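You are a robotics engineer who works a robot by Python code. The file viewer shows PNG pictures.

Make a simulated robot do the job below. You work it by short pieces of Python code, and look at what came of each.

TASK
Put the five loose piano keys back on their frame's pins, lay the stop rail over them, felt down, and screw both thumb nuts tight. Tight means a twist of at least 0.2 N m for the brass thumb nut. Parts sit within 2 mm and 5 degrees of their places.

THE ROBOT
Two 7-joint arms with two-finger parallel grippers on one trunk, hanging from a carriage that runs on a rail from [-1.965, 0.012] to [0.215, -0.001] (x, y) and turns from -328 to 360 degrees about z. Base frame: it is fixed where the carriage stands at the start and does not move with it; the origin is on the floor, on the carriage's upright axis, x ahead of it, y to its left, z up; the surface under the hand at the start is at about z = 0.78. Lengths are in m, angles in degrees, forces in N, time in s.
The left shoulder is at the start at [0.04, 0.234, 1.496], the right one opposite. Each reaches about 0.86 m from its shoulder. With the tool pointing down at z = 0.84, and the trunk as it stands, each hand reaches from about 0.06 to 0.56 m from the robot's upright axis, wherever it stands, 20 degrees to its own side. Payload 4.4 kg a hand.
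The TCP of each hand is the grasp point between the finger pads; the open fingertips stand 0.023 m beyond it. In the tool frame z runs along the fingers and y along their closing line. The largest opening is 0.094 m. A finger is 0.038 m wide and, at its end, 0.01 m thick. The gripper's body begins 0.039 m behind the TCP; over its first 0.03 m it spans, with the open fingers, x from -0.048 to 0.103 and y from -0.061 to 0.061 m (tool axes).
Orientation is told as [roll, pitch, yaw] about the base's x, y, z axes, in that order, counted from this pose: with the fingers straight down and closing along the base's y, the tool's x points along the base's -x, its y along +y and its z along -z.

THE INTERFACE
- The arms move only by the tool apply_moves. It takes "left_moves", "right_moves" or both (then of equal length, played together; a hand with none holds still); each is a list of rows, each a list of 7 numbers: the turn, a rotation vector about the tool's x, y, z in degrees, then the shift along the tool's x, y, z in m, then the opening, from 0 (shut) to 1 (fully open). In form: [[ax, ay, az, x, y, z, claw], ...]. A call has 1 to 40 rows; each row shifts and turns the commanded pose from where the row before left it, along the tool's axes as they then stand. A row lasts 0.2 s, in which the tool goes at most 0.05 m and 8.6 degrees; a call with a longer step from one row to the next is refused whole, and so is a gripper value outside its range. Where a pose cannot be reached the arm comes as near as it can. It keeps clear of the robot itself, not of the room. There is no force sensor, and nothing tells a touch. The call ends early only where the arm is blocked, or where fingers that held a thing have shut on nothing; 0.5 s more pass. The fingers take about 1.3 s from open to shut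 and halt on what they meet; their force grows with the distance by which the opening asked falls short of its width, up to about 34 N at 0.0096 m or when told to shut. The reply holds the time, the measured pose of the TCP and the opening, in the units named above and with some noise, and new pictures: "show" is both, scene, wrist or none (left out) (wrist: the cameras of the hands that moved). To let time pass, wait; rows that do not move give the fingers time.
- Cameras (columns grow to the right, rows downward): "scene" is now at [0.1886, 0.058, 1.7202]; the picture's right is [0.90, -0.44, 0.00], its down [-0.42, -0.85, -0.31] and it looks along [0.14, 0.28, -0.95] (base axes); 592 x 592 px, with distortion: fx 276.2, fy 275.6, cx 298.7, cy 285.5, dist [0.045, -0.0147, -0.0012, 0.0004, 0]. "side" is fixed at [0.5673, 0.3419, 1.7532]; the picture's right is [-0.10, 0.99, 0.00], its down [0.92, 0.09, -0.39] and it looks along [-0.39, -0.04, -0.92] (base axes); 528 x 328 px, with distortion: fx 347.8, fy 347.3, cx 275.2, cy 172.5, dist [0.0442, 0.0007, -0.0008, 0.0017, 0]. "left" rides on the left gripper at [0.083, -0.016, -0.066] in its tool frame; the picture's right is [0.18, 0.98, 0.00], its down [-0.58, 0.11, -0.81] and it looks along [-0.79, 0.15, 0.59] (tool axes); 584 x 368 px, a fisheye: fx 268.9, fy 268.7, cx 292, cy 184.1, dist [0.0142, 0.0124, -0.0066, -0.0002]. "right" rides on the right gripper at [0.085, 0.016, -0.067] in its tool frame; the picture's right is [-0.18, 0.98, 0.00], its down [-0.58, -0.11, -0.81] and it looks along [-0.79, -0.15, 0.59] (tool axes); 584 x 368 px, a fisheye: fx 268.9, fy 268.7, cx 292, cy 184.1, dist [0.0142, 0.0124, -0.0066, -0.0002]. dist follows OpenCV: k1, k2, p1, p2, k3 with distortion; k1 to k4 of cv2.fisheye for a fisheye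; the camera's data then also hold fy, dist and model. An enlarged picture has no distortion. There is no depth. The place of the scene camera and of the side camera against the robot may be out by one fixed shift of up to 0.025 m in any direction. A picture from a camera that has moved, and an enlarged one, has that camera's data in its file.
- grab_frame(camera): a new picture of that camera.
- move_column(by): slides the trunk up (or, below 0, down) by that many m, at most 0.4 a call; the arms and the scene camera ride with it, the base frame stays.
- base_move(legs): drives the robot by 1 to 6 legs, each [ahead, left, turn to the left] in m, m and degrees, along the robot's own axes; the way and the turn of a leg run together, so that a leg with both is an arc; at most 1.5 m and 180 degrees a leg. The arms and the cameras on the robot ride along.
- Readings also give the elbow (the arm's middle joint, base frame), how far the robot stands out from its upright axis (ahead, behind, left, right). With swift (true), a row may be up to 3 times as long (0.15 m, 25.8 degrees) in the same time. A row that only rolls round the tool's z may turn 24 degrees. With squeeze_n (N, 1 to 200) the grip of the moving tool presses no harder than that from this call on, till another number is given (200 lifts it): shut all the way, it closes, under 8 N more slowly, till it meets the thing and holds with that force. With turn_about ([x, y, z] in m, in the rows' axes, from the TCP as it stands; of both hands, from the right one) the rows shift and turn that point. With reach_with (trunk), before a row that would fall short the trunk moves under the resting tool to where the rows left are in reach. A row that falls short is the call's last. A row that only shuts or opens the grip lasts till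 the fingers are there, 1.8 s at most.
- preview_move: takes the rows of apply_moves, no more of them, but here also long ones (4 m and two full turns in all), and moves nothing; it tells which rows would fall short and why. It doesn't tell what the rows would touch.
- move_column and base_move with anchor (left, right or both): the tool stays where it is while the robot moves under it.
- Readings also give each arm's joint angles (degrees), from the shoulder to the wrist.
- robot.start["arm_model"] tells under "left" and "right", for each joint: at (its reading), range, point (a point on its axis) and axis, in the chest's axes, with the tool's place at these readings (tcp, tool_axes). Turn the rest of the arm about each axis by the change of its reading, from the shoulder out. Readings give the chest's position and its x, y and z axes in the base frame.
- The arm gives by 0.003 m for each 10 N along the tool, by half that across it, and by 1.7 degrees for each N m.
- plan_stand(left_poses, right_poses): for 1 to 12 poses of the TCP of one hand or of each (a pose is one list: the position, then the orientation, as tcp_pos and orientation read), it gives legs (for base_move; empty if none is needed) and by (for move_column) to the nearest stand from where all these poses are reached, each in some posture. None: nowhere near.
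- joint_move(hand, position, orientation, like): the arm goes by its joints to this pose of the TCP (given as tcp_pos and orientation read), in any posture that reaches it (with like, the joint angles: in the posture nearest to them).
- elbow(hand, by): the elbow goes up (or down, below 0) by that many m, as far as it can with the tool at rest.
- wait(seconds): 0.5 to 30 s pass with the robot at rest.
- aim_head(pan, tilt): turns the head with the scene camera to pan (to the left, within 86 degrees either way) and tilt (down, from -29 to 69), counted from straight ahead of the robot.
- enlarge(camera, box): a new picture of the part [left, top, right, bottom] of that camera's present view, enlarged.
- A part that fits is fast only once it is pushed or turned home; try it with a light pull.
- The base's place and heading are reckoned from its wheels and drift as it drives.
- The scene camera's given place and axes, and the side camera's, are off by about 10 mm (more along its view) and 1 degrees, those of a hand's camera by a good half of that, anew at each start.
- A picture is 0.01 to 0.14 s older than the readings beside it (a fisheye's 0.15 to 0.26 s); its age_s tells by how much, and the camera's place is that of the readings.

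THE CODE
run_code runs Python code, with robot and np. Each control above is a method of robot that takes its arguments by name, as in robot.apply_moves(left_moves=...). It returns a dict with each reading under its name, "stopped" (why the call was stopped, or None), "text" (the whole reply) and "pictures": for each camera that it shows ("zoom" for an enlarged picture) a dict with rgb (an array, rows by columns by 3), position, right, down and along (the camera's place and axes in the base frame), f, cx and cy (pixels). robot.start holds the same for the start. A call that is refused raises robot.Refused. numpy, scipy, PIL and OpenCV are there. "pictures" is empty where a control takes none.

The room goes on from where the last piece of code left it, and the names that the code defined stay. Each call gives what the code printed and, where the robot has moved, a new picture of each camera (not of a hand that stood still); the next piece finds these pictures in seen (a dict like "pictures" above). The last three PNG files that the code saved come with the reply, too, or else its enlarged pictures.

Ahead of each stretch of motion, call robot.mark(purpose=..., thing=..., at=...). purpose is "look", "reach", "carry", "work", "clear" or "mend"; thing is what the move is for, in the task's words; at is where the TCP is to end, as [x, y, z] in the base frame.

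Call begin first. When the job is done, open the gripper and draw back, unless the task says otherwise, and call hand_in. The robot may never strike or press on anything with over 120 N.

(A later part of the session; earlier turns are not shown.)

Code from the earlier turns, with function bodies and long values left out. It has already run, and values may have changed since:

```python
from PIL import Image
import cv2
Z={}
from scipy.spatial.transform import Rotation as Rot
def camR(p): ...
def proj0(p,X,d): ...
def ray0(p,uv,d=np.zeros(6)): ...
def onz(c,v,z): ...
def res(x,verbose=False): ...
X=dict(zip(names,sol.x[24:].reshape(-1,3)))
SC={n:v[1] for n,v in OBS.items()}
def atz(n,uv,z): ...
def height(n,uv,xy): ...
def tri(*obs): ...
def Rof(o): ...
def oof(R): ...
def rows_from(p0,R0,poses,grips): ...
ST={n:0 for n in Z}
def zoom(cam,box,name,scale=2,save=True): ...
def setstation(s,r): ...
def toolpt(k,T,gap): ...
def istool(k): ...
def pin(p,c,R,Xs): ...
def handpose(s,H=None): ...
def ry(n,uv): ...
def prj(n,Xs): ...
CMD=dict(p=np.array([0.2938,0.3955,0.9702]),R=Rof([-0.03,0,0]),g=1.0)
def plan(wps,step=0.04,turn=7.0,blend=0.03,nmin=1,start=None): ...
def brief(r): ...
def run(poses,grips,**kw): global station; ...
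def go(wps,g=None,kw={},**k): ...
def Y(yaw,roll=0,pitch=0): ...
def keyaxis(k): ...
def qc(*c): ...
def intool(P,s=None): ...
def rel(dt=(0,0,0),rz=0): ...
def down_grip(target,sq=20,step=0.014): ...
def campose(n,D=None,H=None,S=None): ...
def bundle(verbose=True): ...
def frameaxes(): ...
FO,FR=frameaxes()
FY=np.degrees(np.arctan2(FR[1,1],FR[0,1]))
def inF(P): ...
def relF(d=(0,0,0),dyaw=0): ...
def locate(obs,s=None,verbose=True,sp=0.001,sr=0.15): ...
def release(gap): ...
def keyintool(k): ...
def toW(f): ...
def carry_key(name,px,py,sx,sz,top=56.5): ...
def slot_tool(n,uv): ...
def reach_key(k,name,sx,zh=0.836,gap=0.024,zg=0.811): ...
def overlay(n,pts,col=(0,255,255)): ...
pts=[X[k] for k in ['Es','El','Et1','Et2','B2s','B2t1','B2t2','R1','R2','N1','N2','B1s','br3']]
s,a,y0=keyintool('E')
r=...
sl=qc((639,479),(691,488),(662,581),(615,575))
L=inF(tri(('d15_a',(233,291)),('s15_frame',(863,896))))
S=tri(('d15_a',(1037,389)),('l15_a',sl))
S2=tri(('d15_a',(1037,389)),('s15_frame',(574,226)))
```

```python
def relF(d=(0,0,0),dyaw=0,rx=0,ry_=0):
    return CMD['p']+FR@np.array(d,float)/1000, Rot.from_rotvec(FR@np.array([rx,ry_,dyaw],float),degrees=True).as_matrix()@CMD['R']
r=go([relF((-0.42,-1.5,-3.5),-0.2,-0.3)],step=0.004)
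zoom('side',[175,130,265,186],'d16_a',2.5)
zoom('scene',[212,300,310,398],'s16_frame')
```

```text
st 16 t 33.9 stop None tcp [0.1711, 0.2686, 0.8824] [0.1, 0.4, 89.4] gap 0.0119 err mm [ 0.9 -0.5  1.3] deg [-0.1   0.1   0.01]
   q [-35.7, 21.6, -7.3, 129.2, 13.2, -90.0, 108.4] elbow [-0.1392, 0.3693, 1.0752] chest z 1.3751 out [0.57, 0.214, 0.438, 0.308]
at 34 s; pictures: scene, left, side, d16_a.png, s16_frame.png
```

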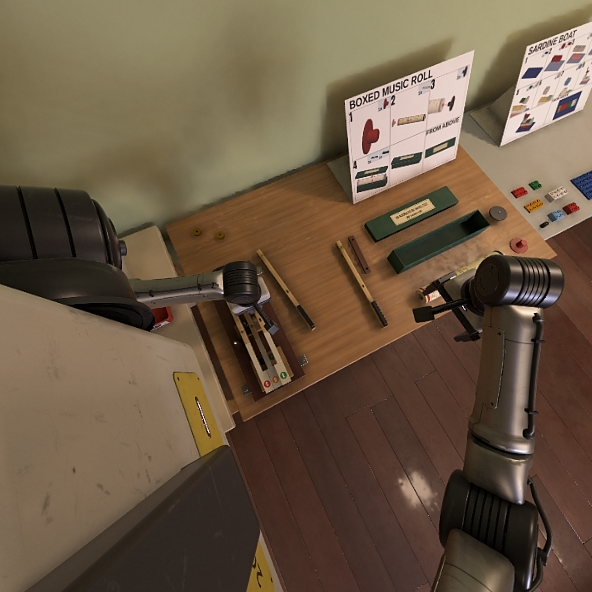

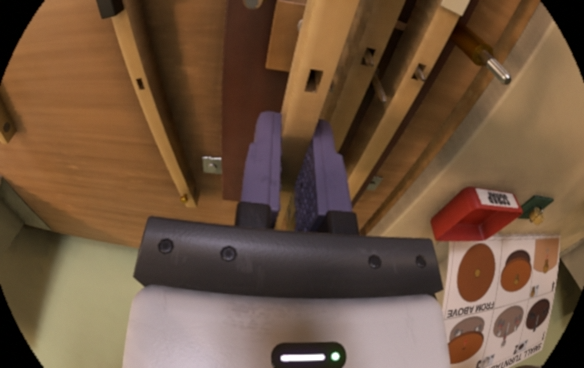

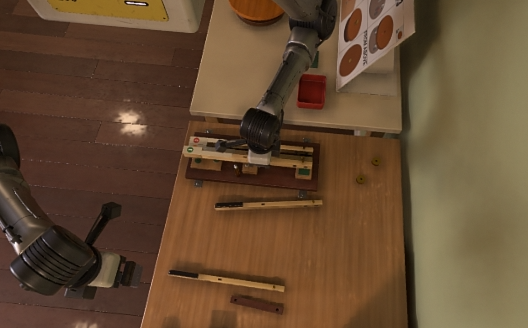

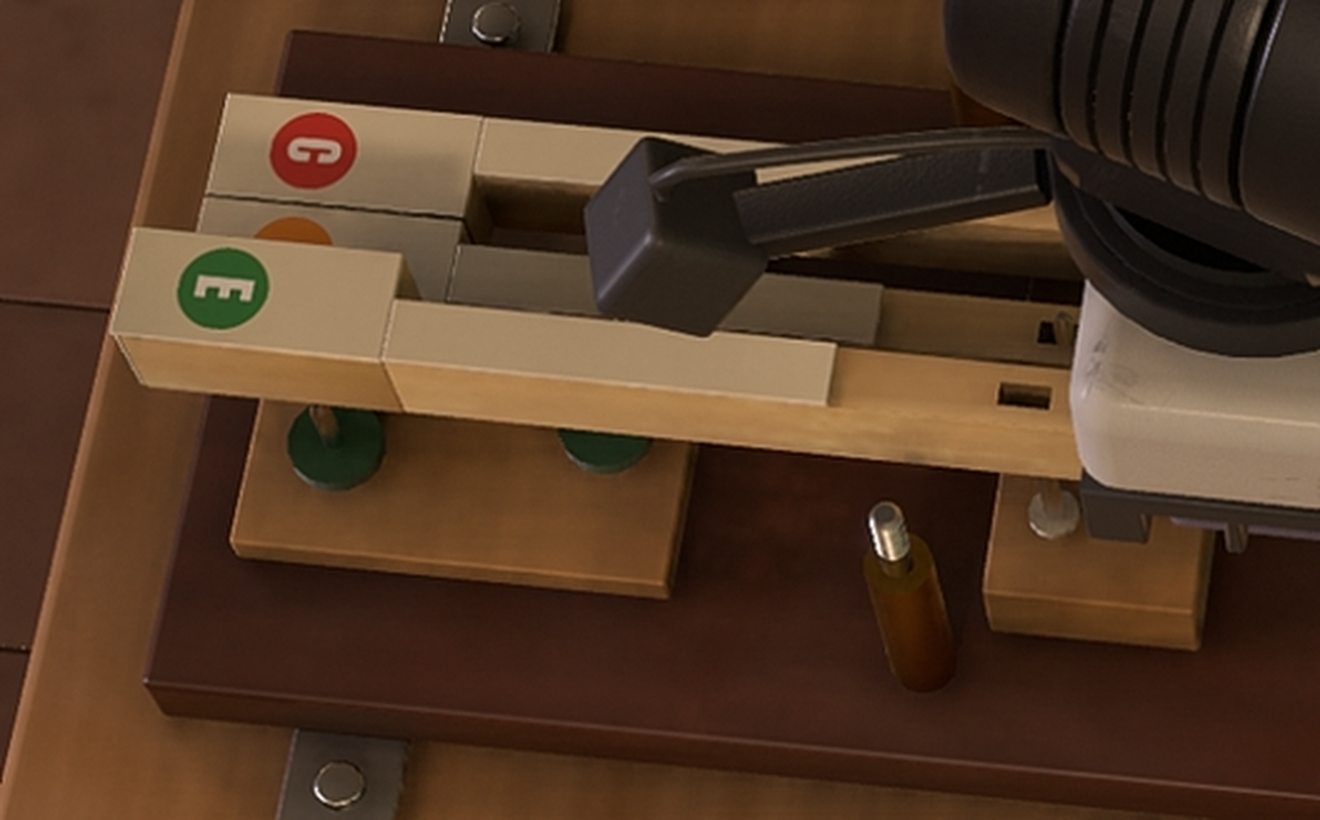

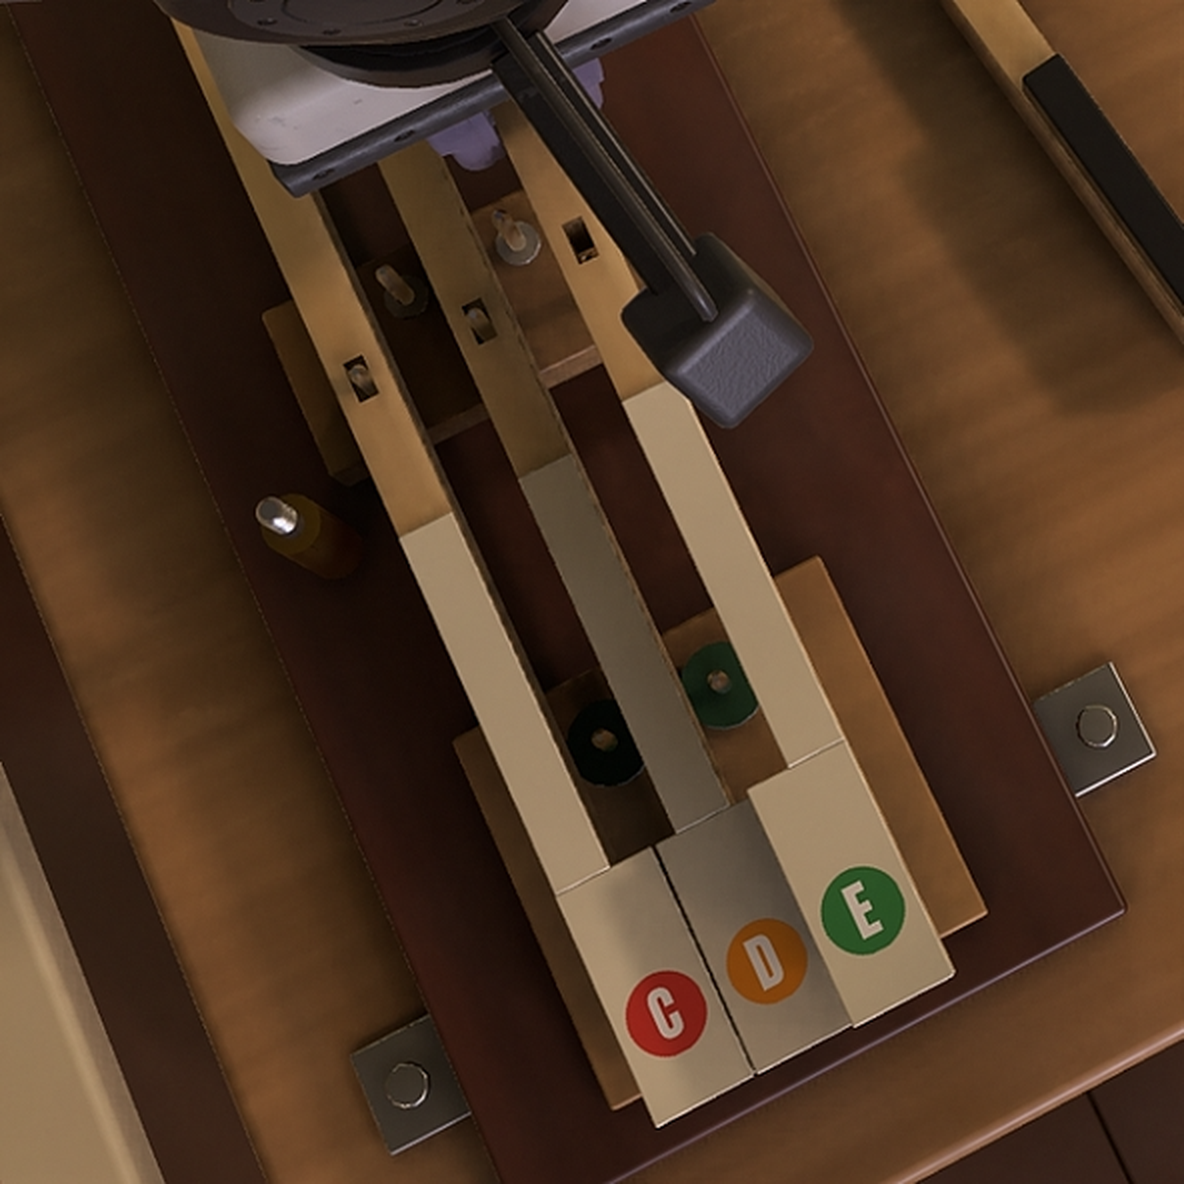

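```python
L=inF(tri(('d16_a',(224,289)),('s16_frame',(863,911))));S2=tri(('d16_a',(1024,396)),('s16_frame',(581,240.5))); print('label',L,'slot',inF(S2), 'C',inF(tri(('d16_a',(313.5,150.5)),('s16_frame',(666,1014)))))
```

```text
label [  23.44 -153.51   55.77] slot [28.82 -1.27 54.05] C [ -23.48 -152.45   23.62]
at 34 s; pictures: none, as the robot has not moved
```

```python
r=go([relF((-0.35,0.6,-1.5),0.12),relF((-0.35,0.6,-31.8),0.12)],step=0.005,blend=0.001)
zoom('left',[170,0,420,230],'l17_a')
zoom('side',[175,130,265,186],'d17_a',2.5)
zoom('scene',[212,300,310,398],'s17_frame')
```

```text
st 17 t 35.9 stop None tcp [0.1708, 0.2701, 0.8494] [0.1, 0.3, 89.5] gap 0.0119 err mm [1.  0.4 0.1] deg [ 0.    0.1  -0.01]
   q [-35.2, 20.7, -8.0, 123.6, 12.2, -85.1, 107.2] elbow [-0.1301, 0.362, 1.0722] chest z 1.3751 out [0.57, 0.212, 0.432, 0.308]
at 36 s; pictures: scene, left, side, l17_a.png, d17_a.png, s17_frame.png
```

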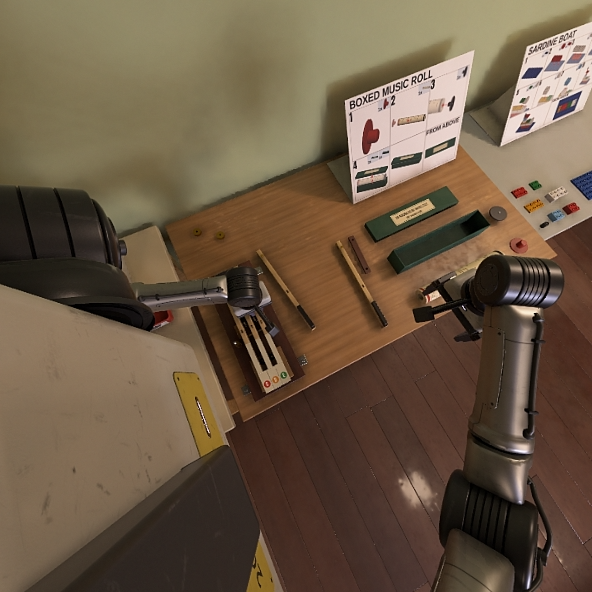

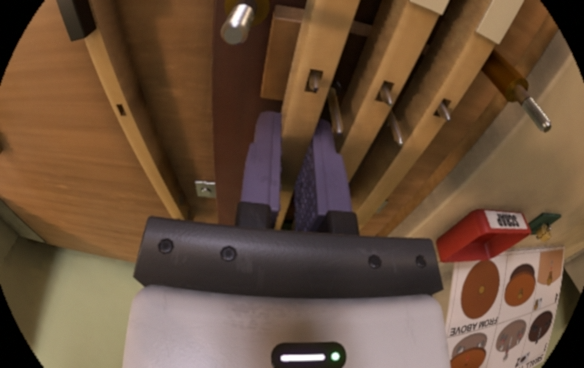

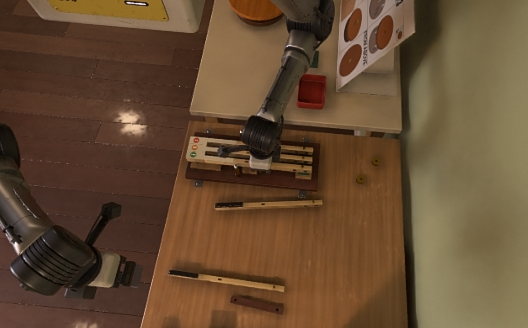

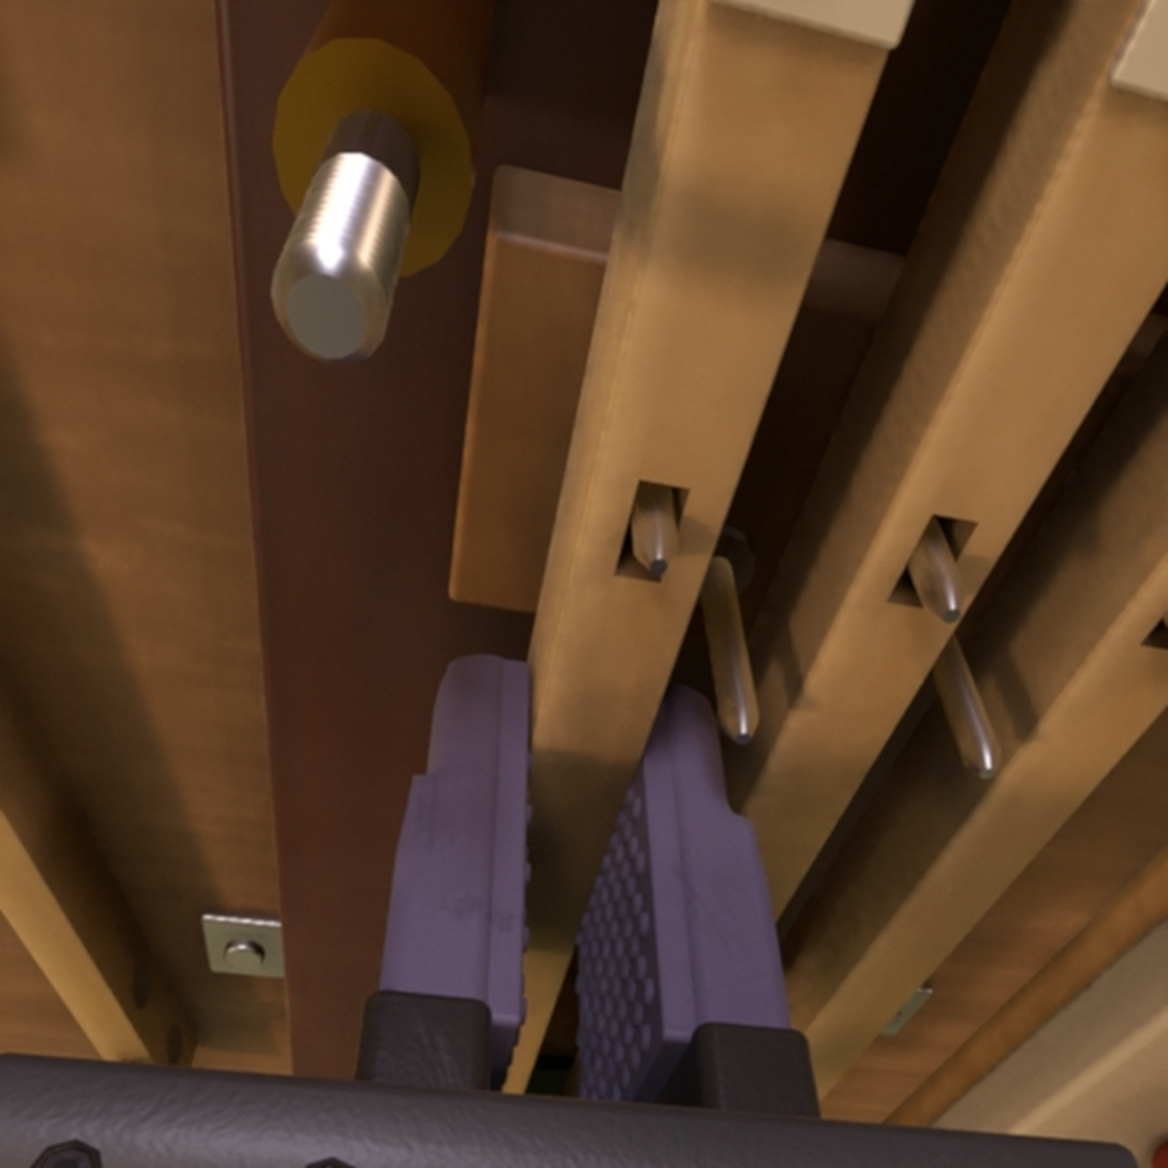

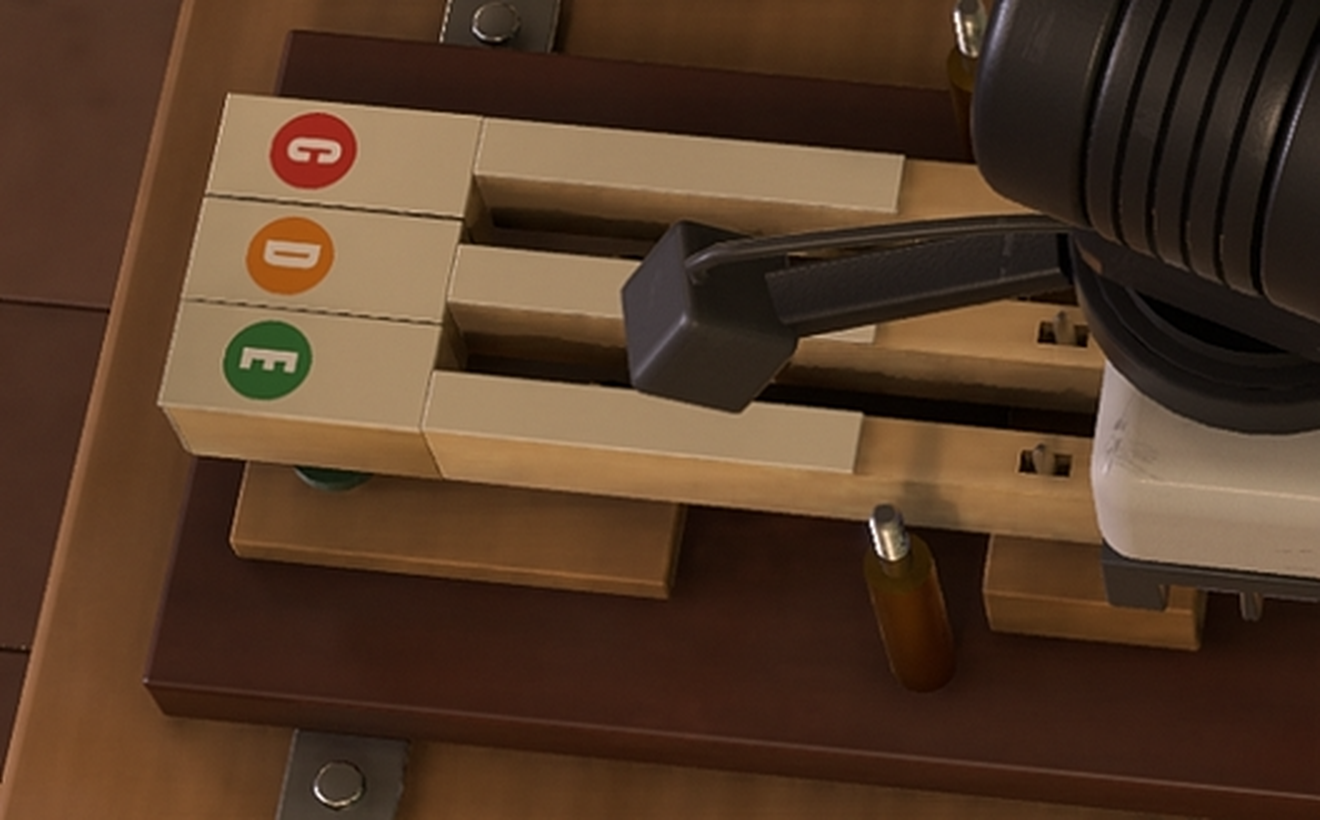

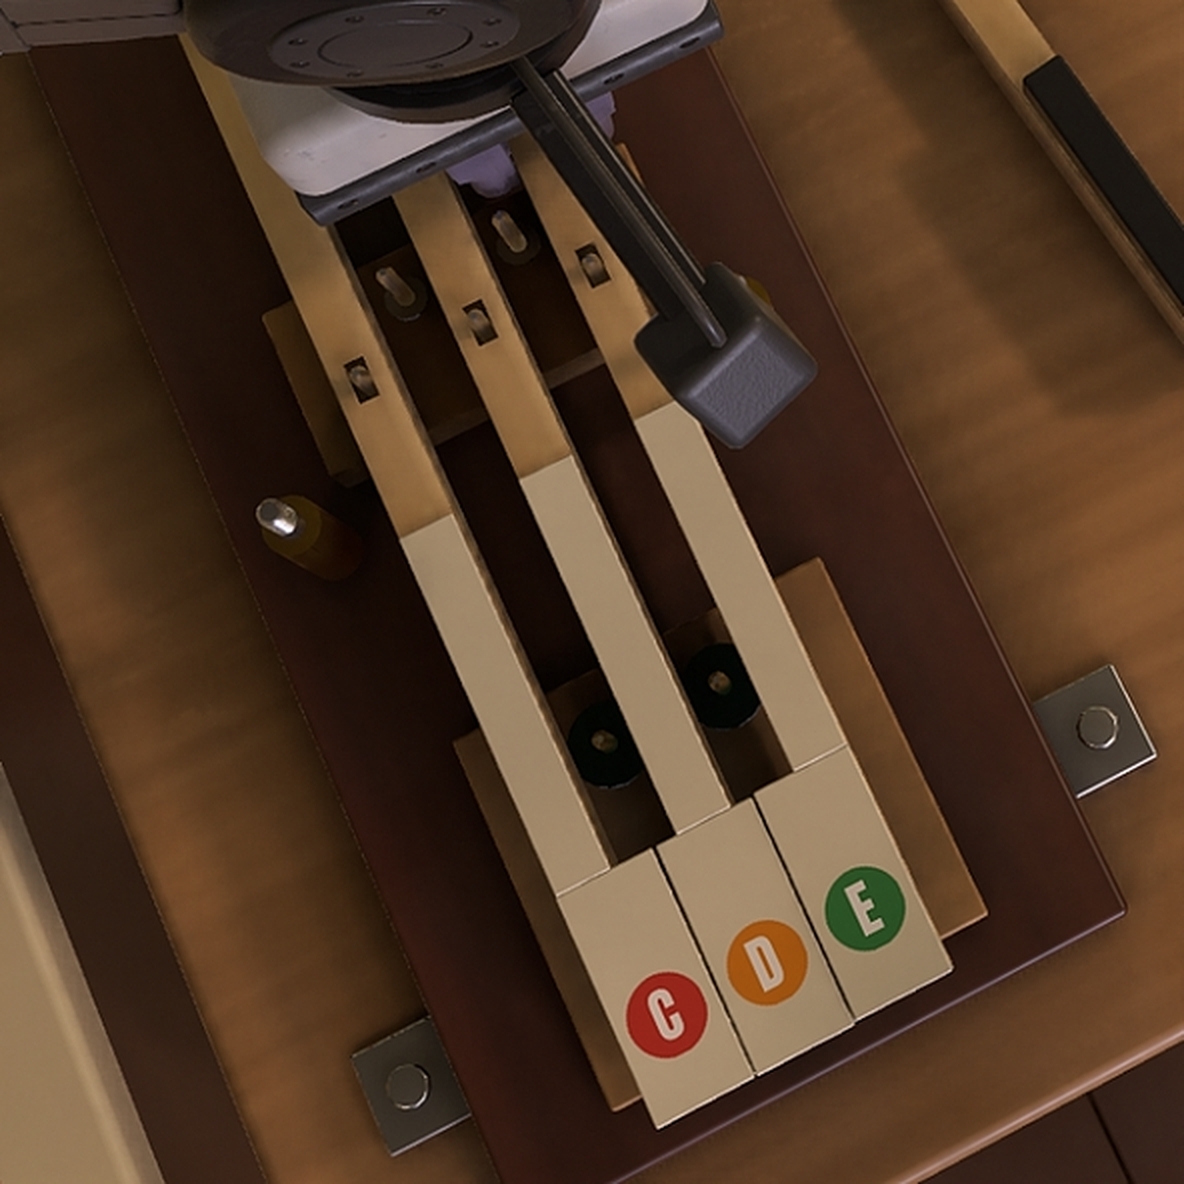

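```python
robot.mark(purpose='clear',thing='piano key E',at=[float(CMD['p'][0]),float(CMD['p'][1]),0.89])
r=release(0.017)
r=reach_key('B3','black piano key',0.060,zg=0.8175)
zoom('left',[130,0,450,240],'l19_a')
zoom('side',[180,115,340,225],'d19',2.5); overlay('d19',[X['B3s'],X['B3t1'],X['B3t2']])
```

```text
st 18 t 36.7 stop None tcp [0.171, 0.2704, 0.8496] [0.1, 0.3, 89.6] gap 0.0171 err mm [1.2 0.7 0.3] deg [0.   0.1  0.09]
   q [-35.2, 20.7, -8.0, 123.6, 12.3, -85.1, 107.2] elbow [-0.1301, 0.362, 1.0722] chest z 1.3751 out [0.57, 0.212, 0.432, 0.308]
[0.2692 0.3396 0.8008] 97.6728851126169
st 19 t 38.7 stop None tcp [0.2685, 0.3386, 0.8375] [-0.1, 0.1, 97.5] gap 0.024 err mm [-0.7 -1.   1.5] deg [-0.09 -0.11 -0.17]
   q [-20.7, 22.7, -1.2, 110.2, 20.8, -87.6, 106.2] elbow [-0.0525, 0.3822, 1.0454] chest z 1.3753 out [0.57, 0.116, 0.447, 0.308]
at 39 s; pictures: scene, left, side, l19_a.png, d19.png
```

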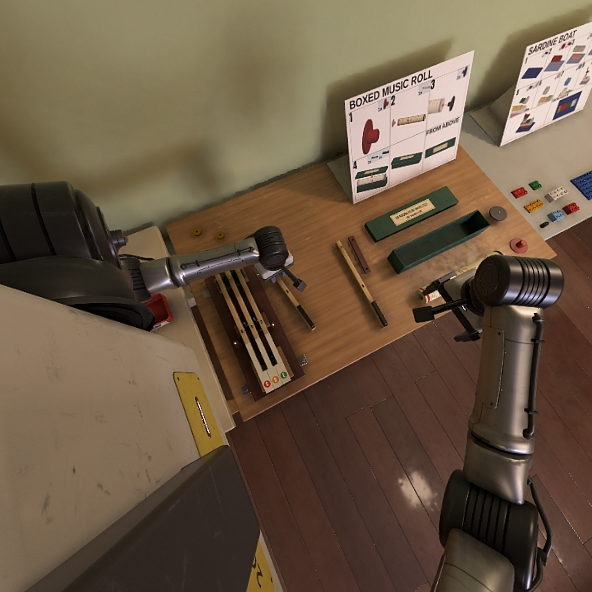

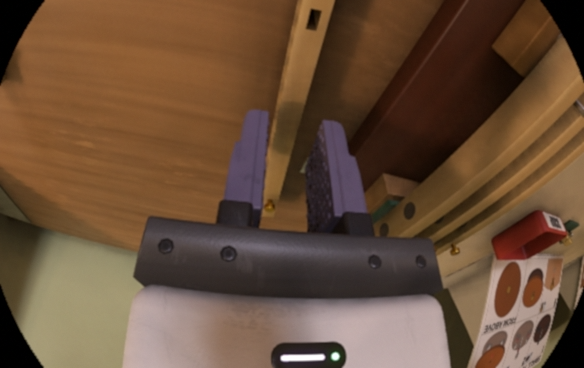

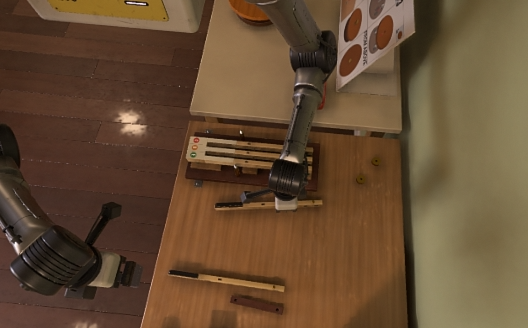

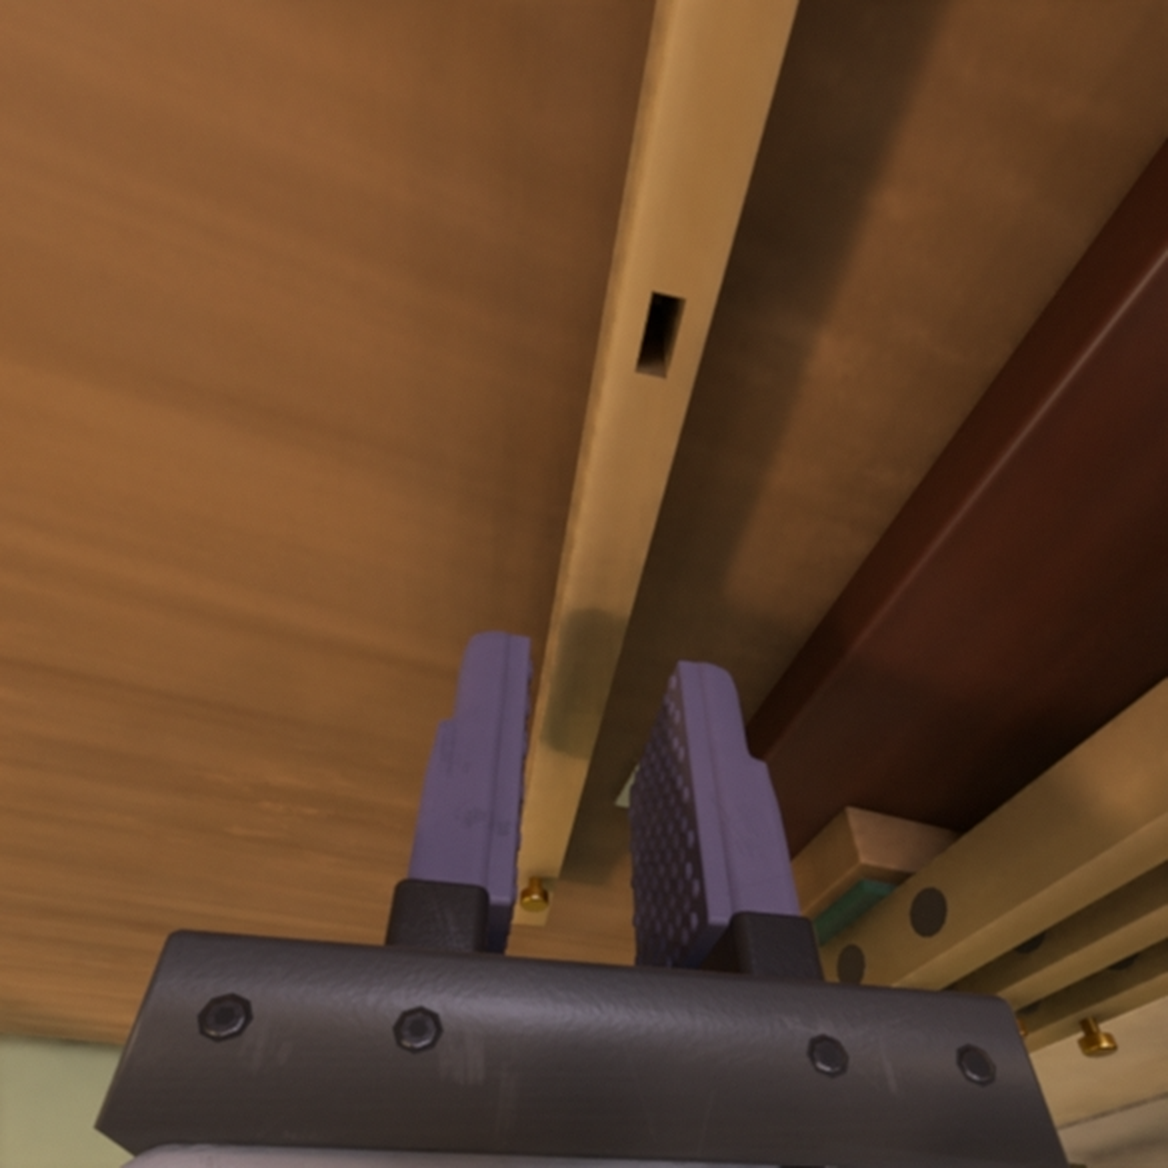

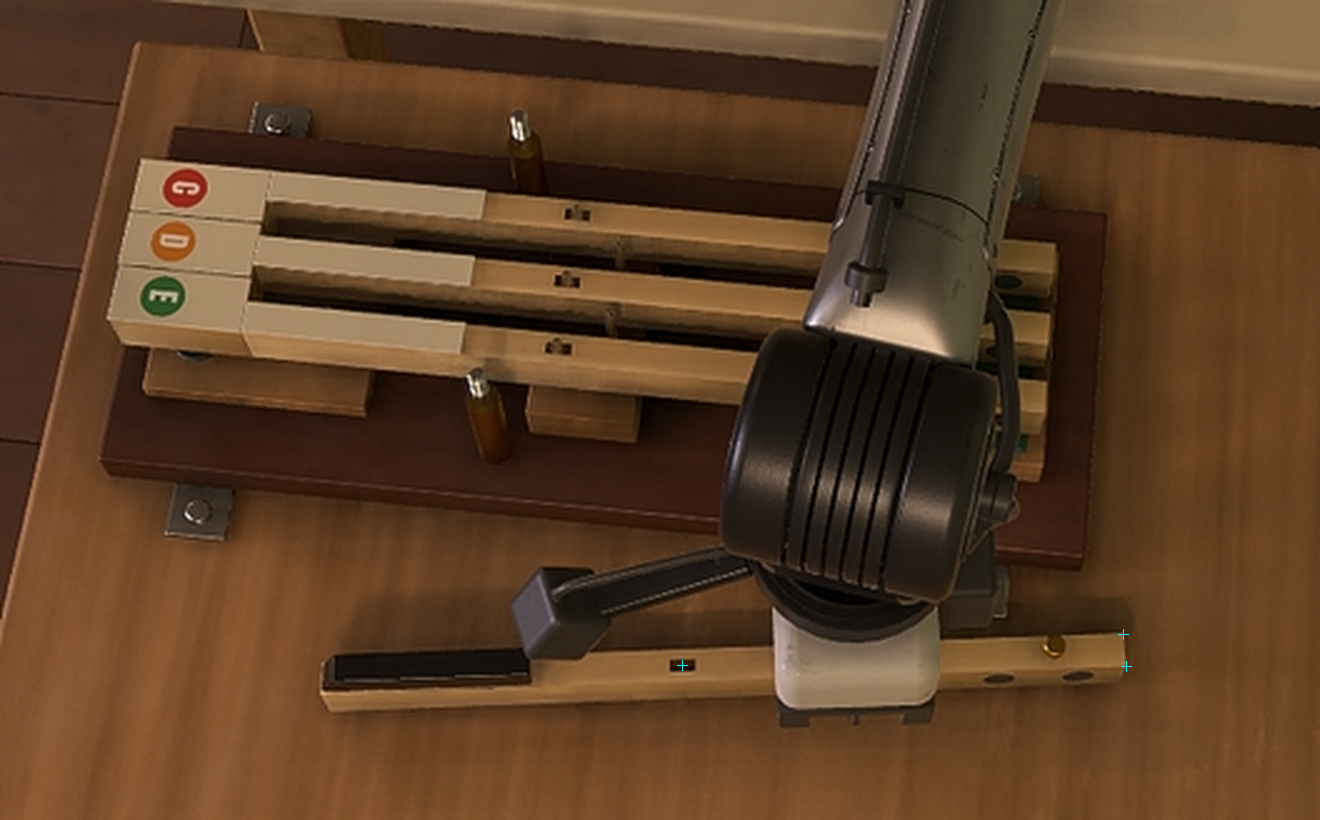

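```python
locate({'l19_a':dict(B3s=qc((653,291),(686,298),(666,379),(635,372)),B3t1=(545,925))})
s,a,y0=keyintool('B3')
assert abs(y0)<0.002 and abs(a)<1
r=down_grip(rel((s[0]-0.060,y0,s[2]-0.016),a),sq=24)
def carry_black(name,px,sx,sz,tilt=1.5,top=58):
    Rt=Rot.from_rotvec(FR@[tilt,0,0],degrees=True).as_matrix()@Y(FY)
    t=toW((px,18.0,top-22.5))-Rt@np.array([sx,0,sz+22.5])/1000; zc=toW((0,0,50.6+12+22.5+sz))[2]
    robot.mark(purpose='carry',thing=name,at=[float(t[0]),float(t[1]),float(toW((0,0,47))[2])])
    p=CMD['p']; mid=p+(t-p)*max(0.2,(p[0]-0.26)/(p[0]-t[0])); mid[2]=zc
    return go([(p+[0,0,0.048],CMD['R']),(mid,Y(FY)),([t[0],t[1],zc],Rt),(t,Rt)],g=0.0,step=0.035,blend=0.025)
if r['stopped'] is None and 0.010<r['left_finger_gap']<0.0135:
    zoom('left',[170,0,420,230],'l20_a',save=False)
    r=carry_black('black piano key',-14.1,60,16)
    zoom('left',[170,0,420,230],'l21_a')
    zoom('side',[200,122,290,178],'d21_a',2.5)
    zoom('scene',[212,300,310,398],'s21_frame')
```

```text
hand in F [126.11 118.82  20.3 ] [-0.1   0.05 97.36] vs cmd [-0.55  0.37  2.86] [-0.04 -0.11 -0.31] max res 1.4
slot [60.399  -0.7541 38.1356] angle -0.3123202541706595 y at tcp -0.4248149646466424
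st 20 t 40.8 stop None tcp [0.2695, 0.339, 0.8145] [-0.1, 0.1, 98.0] gap 0.012 err mm [-0.2 -0.2  0.6] deg [-0.09 -0.11  0.01]
   q [-20.0, 21.5, -1.9, 106.2, 19.6, -84.4, 105.6] elbow [-0.0488, 0.3724, 1.0376] chest z 1.3753 out [0.57, 0.112, 0.438, 0.308]
st 21 t 43.2 stop None tcp [0.1275, 0.2983, 0.8948] [0.3, -1.2, 89.6] gap 0.0119 err mm [-0.7 -0.8  0.7] deg [-0.3   0.3   0.02]
   q [-45.1, 23.9, -2.1, 133.3, 14.0, -86.1, 107.4] elbow [-0.1796, 0.3846, 1.1139] chest z 1.3758 out [0.57, 0.258, 0.457, 0.308]
at 43 s; pictures: scene, left, side, l21_a.png, d21_a.png, s21_frame.png
```

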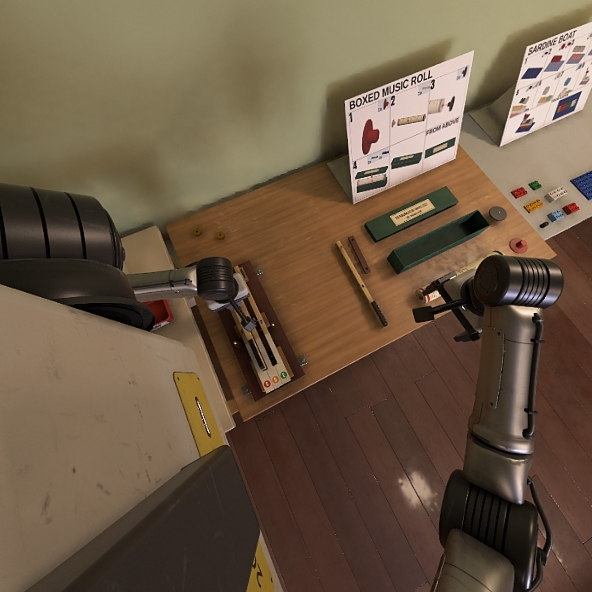

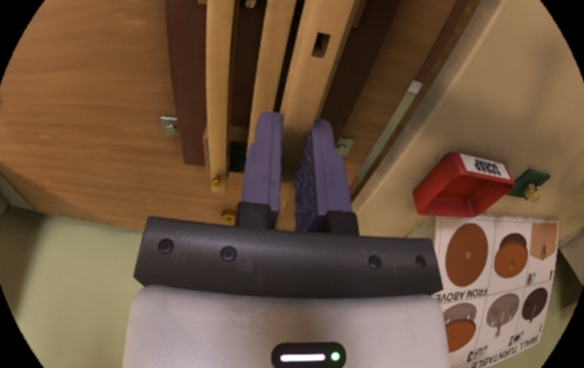

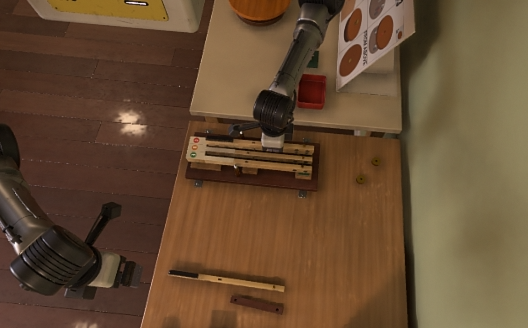

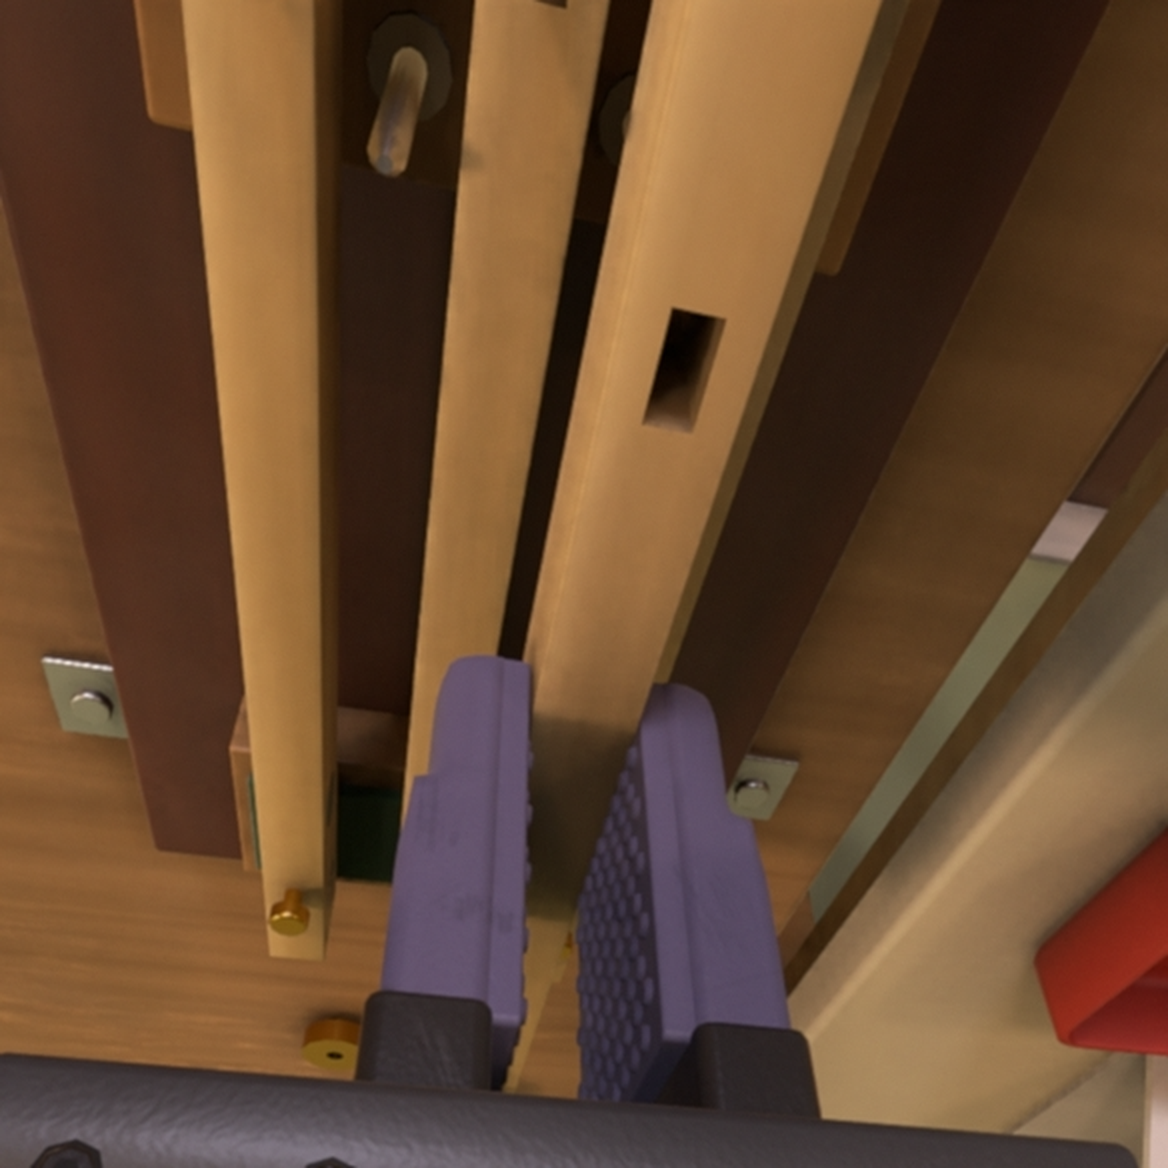

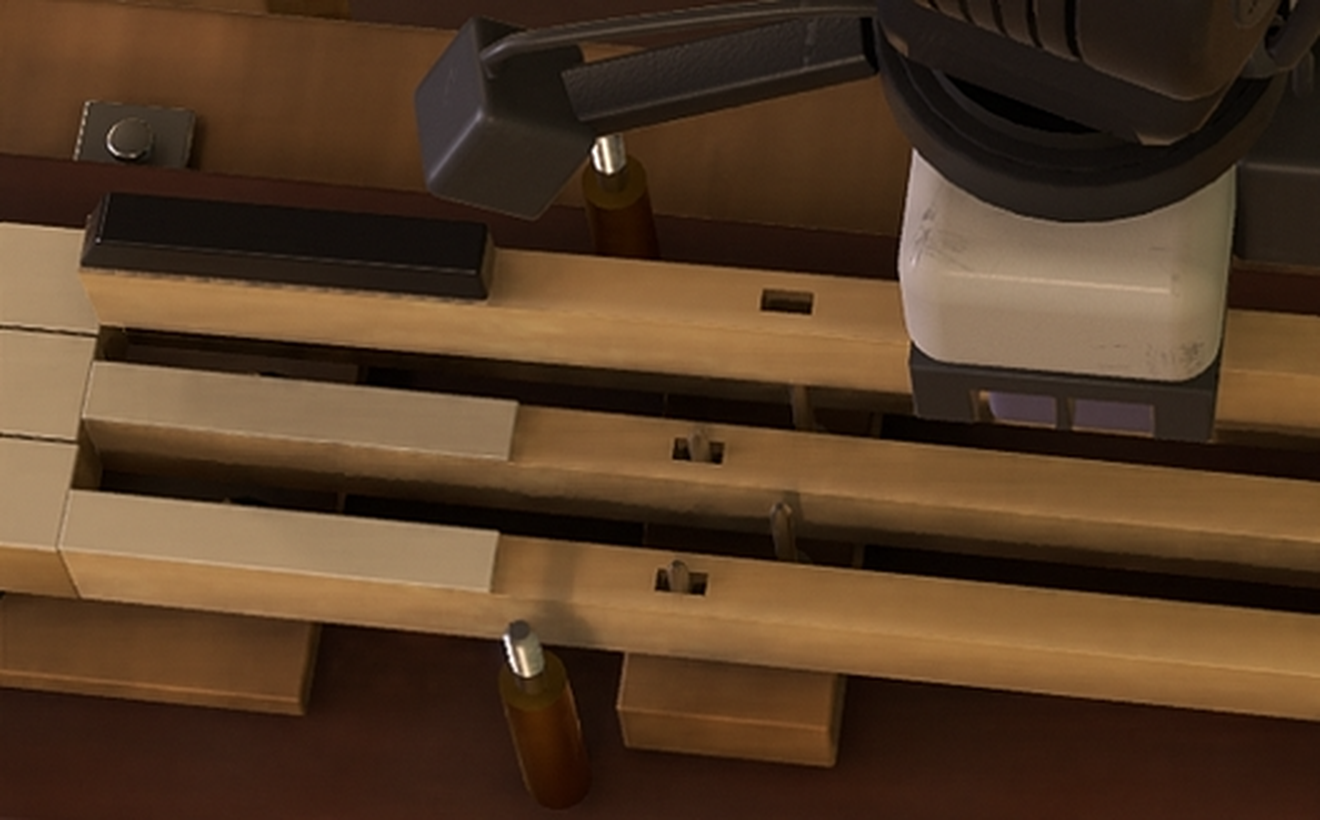

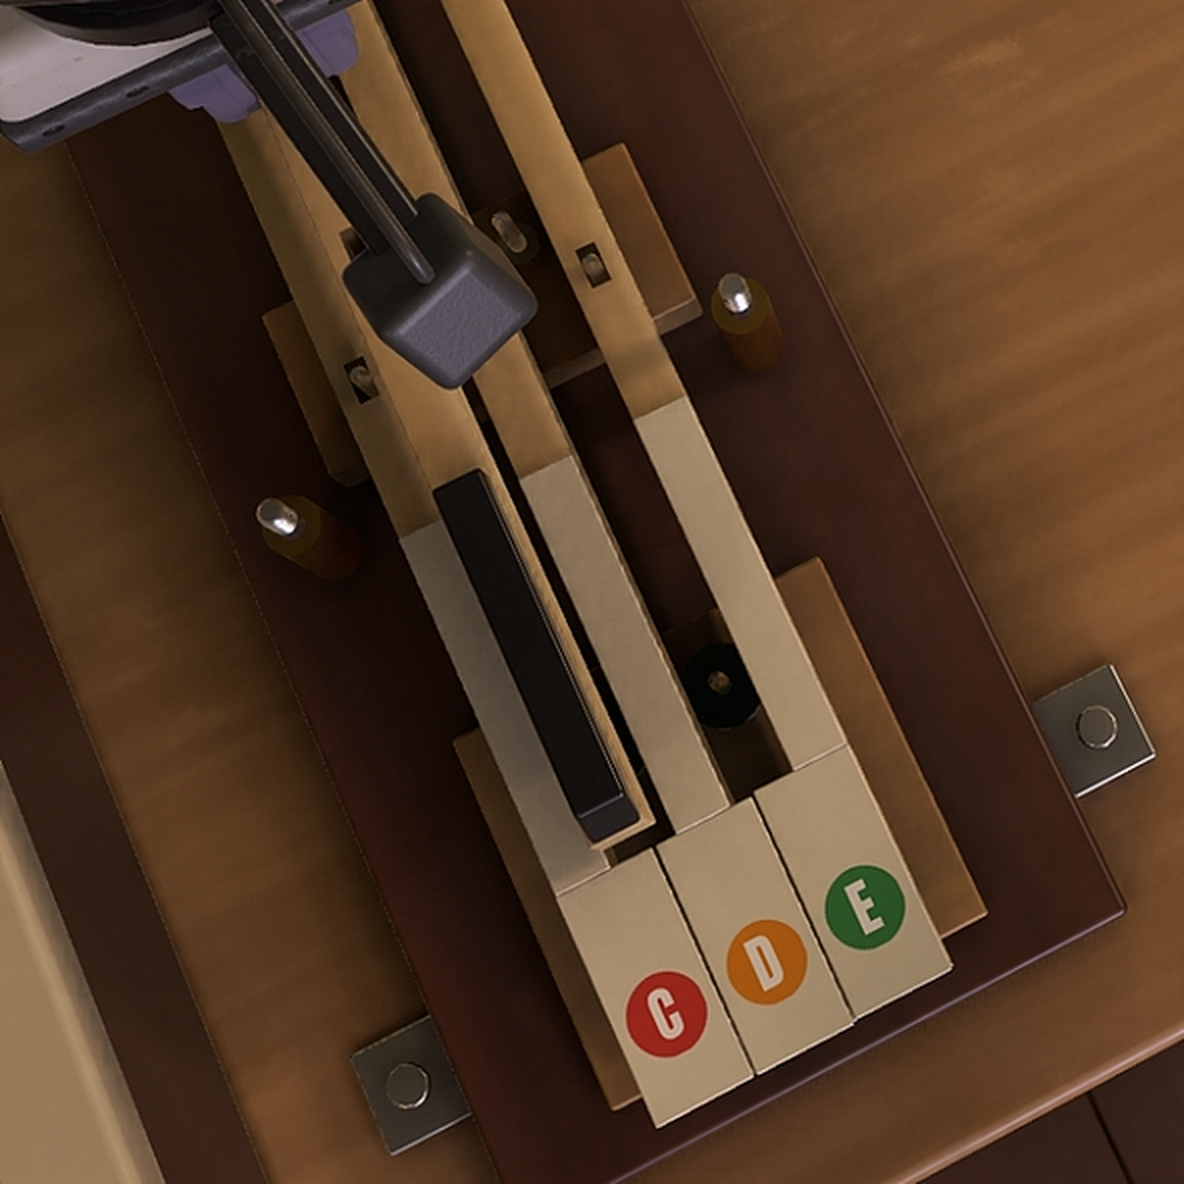

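```python
locate({'l21_a':dict(t2=(390,168),b2=(410,68),br3=(91,708),br4=(752,795))})
sl=qc((673,306),(727,318),(693,433),(642,423))
S=tri(('d21_a',(787,301)),('l21_a',sl)); print('slot',inF(S),intool(S)*1000)
def slot_y0(n,uv,y=0.0002):
    c,v=slot_tool(n,uv); q=c+v*(y-c[1])/v[1]; ph,Rh,_=handpose(ST[n]); return q*1000,inF(ph+Rh@q)
print(slot_y0('l21_a',sl))
print('slot corner',inF(tri(('d21_a',(813,292)),('s21_frame',(339,232)))))
print('front bottom +x',inF(tri(('d21_a',(102,326)),('s21_frame',(655,823)))),'front top +x',inF(tri(('d21_a',(79,268)),('s21_frame',(641,822)))))
print('front top -x',inF(atz('s21_frame',(592,849),toW((0,0,55))[2])))
zoom('side',[245,125,335,200],'d21_b',2.5)
zoom('scene',[195,250,275,330],'s21_b',1.5)
```

```text
hand in F [-13.77  76.29  77.57] [ 0.47 -1.46 89.67] vs cmd [ 0.33 -0.68  2.01] [-0.03  0.47  0.09] max res 2.0
slot [-14.19  17.59  61.13] [59.1006  0.379  14.9389]
(array([59.6263,  0.2   , 13.5198]), array([-14.  ,  17.03,  62.54]))
slot corner [-16.64  22.3   61.1 ]
front bottom +x [  -8.7  -117.01   34.2 ] front top +x [  -9.47 -117.4    56.53]
front top -x [ -20.93 -117.37   55.  ]
at 43 s; pictures: d21_b.png, s21_b.png
```

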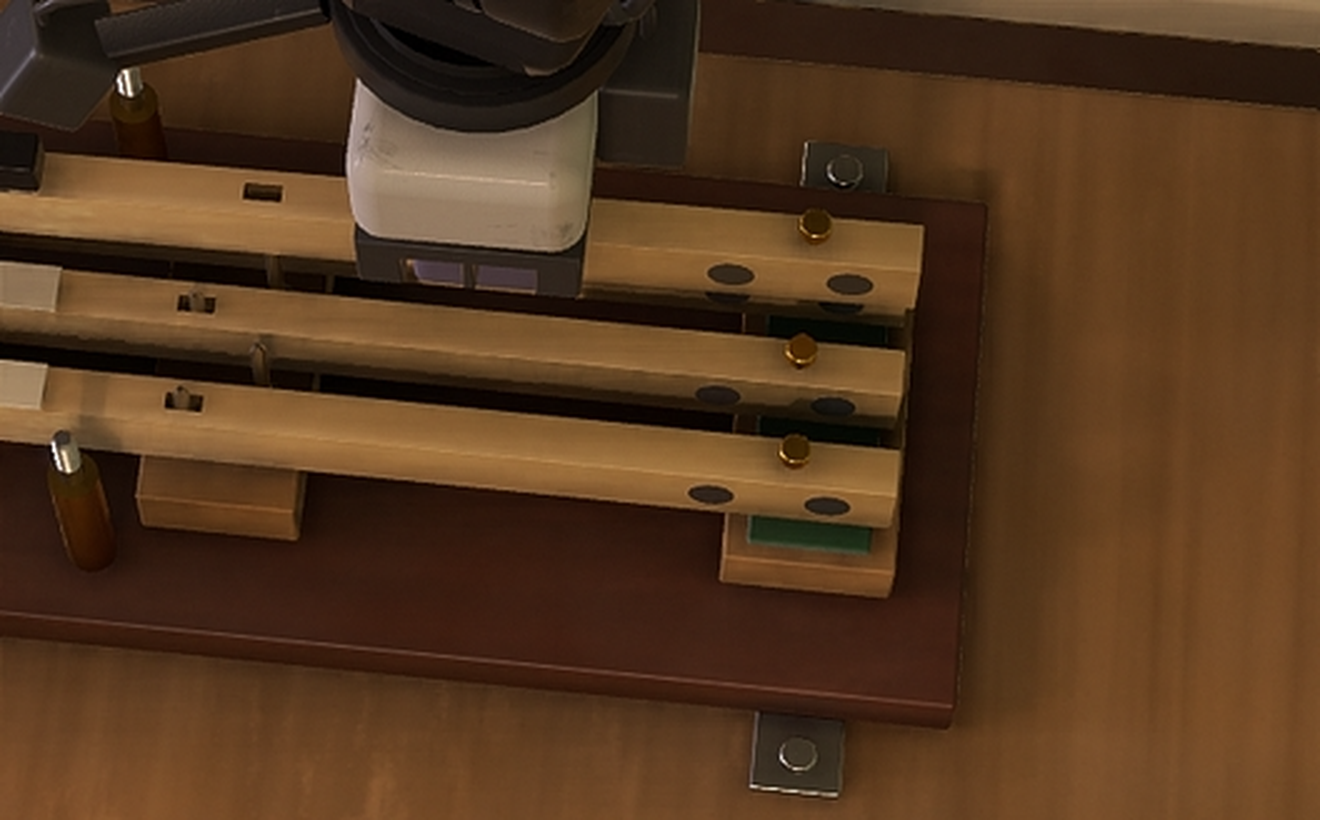

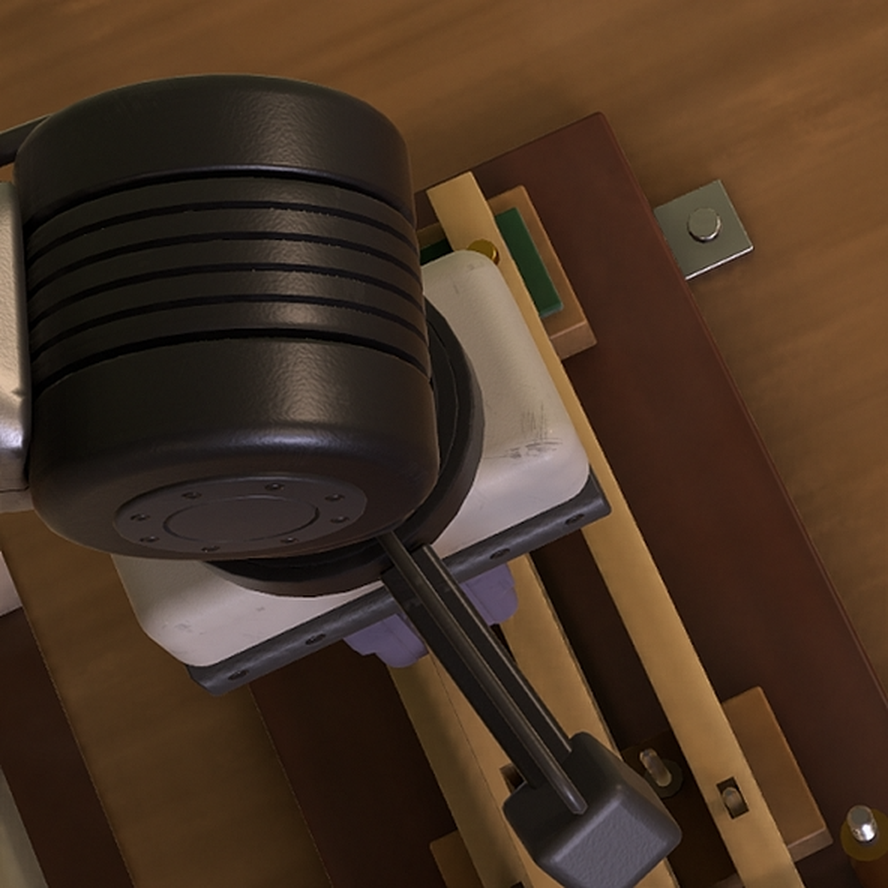

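```python
for z in (65.5,66.7): print([inF(atz('d21_b',u,toW((0,0,z))[2])) for u in ((923,226),(921,274))])
print('D tail',[inF(atz('d21_b',u,toW((0,0,22.7))[2])) for u in ((904,351),(902,396))])
print('E tail',[inF(atz('d21_b',u,toW((0,0,22.7))[2])) for u in ((898,450),(895,497))])
print('C tail',[inF(atz('d8',u,toW((0,0,22.7))[2])) for u in ((1099,328),(1097,363))])
# black top ridge in the scene camera, 12 mm above the wood
for u,z in (((432,489),71),((479,468),71),((580,812),69),((624,791),69)): print(inF(atz('s21_frame',u,toW((0,0,z))[2])))
```

```text
[array([-19.59, 183.21,  65.5 ]), array([ -6.19, 183.56,  65.5 ])]
[array([-18.96, 183.13,  66.7 ]), array([ -5.58, 183.47,  66.7 ])]
D tail [array([ -5.32, 183.56,  22.7 ]), array([  7.51, 183.88,  22.7 ])]
E tail [array([ 22.79, 183.85,  22.7 ]), array([ 35.92, 183.94,  22.7 ])]
C tail [array([-35.67, 184.01,  22.7 ]), array([-22.13, 184.18,  22.7 ])]
[-19.71 -38.75  71.  ]
[ -9.3  -39.16  71.  ]
[ -18.86 -110.93   69.  ]
[  -9.27 -111.2    69.  ]
at 43 s; pictures: none, as the robot has not moved
```

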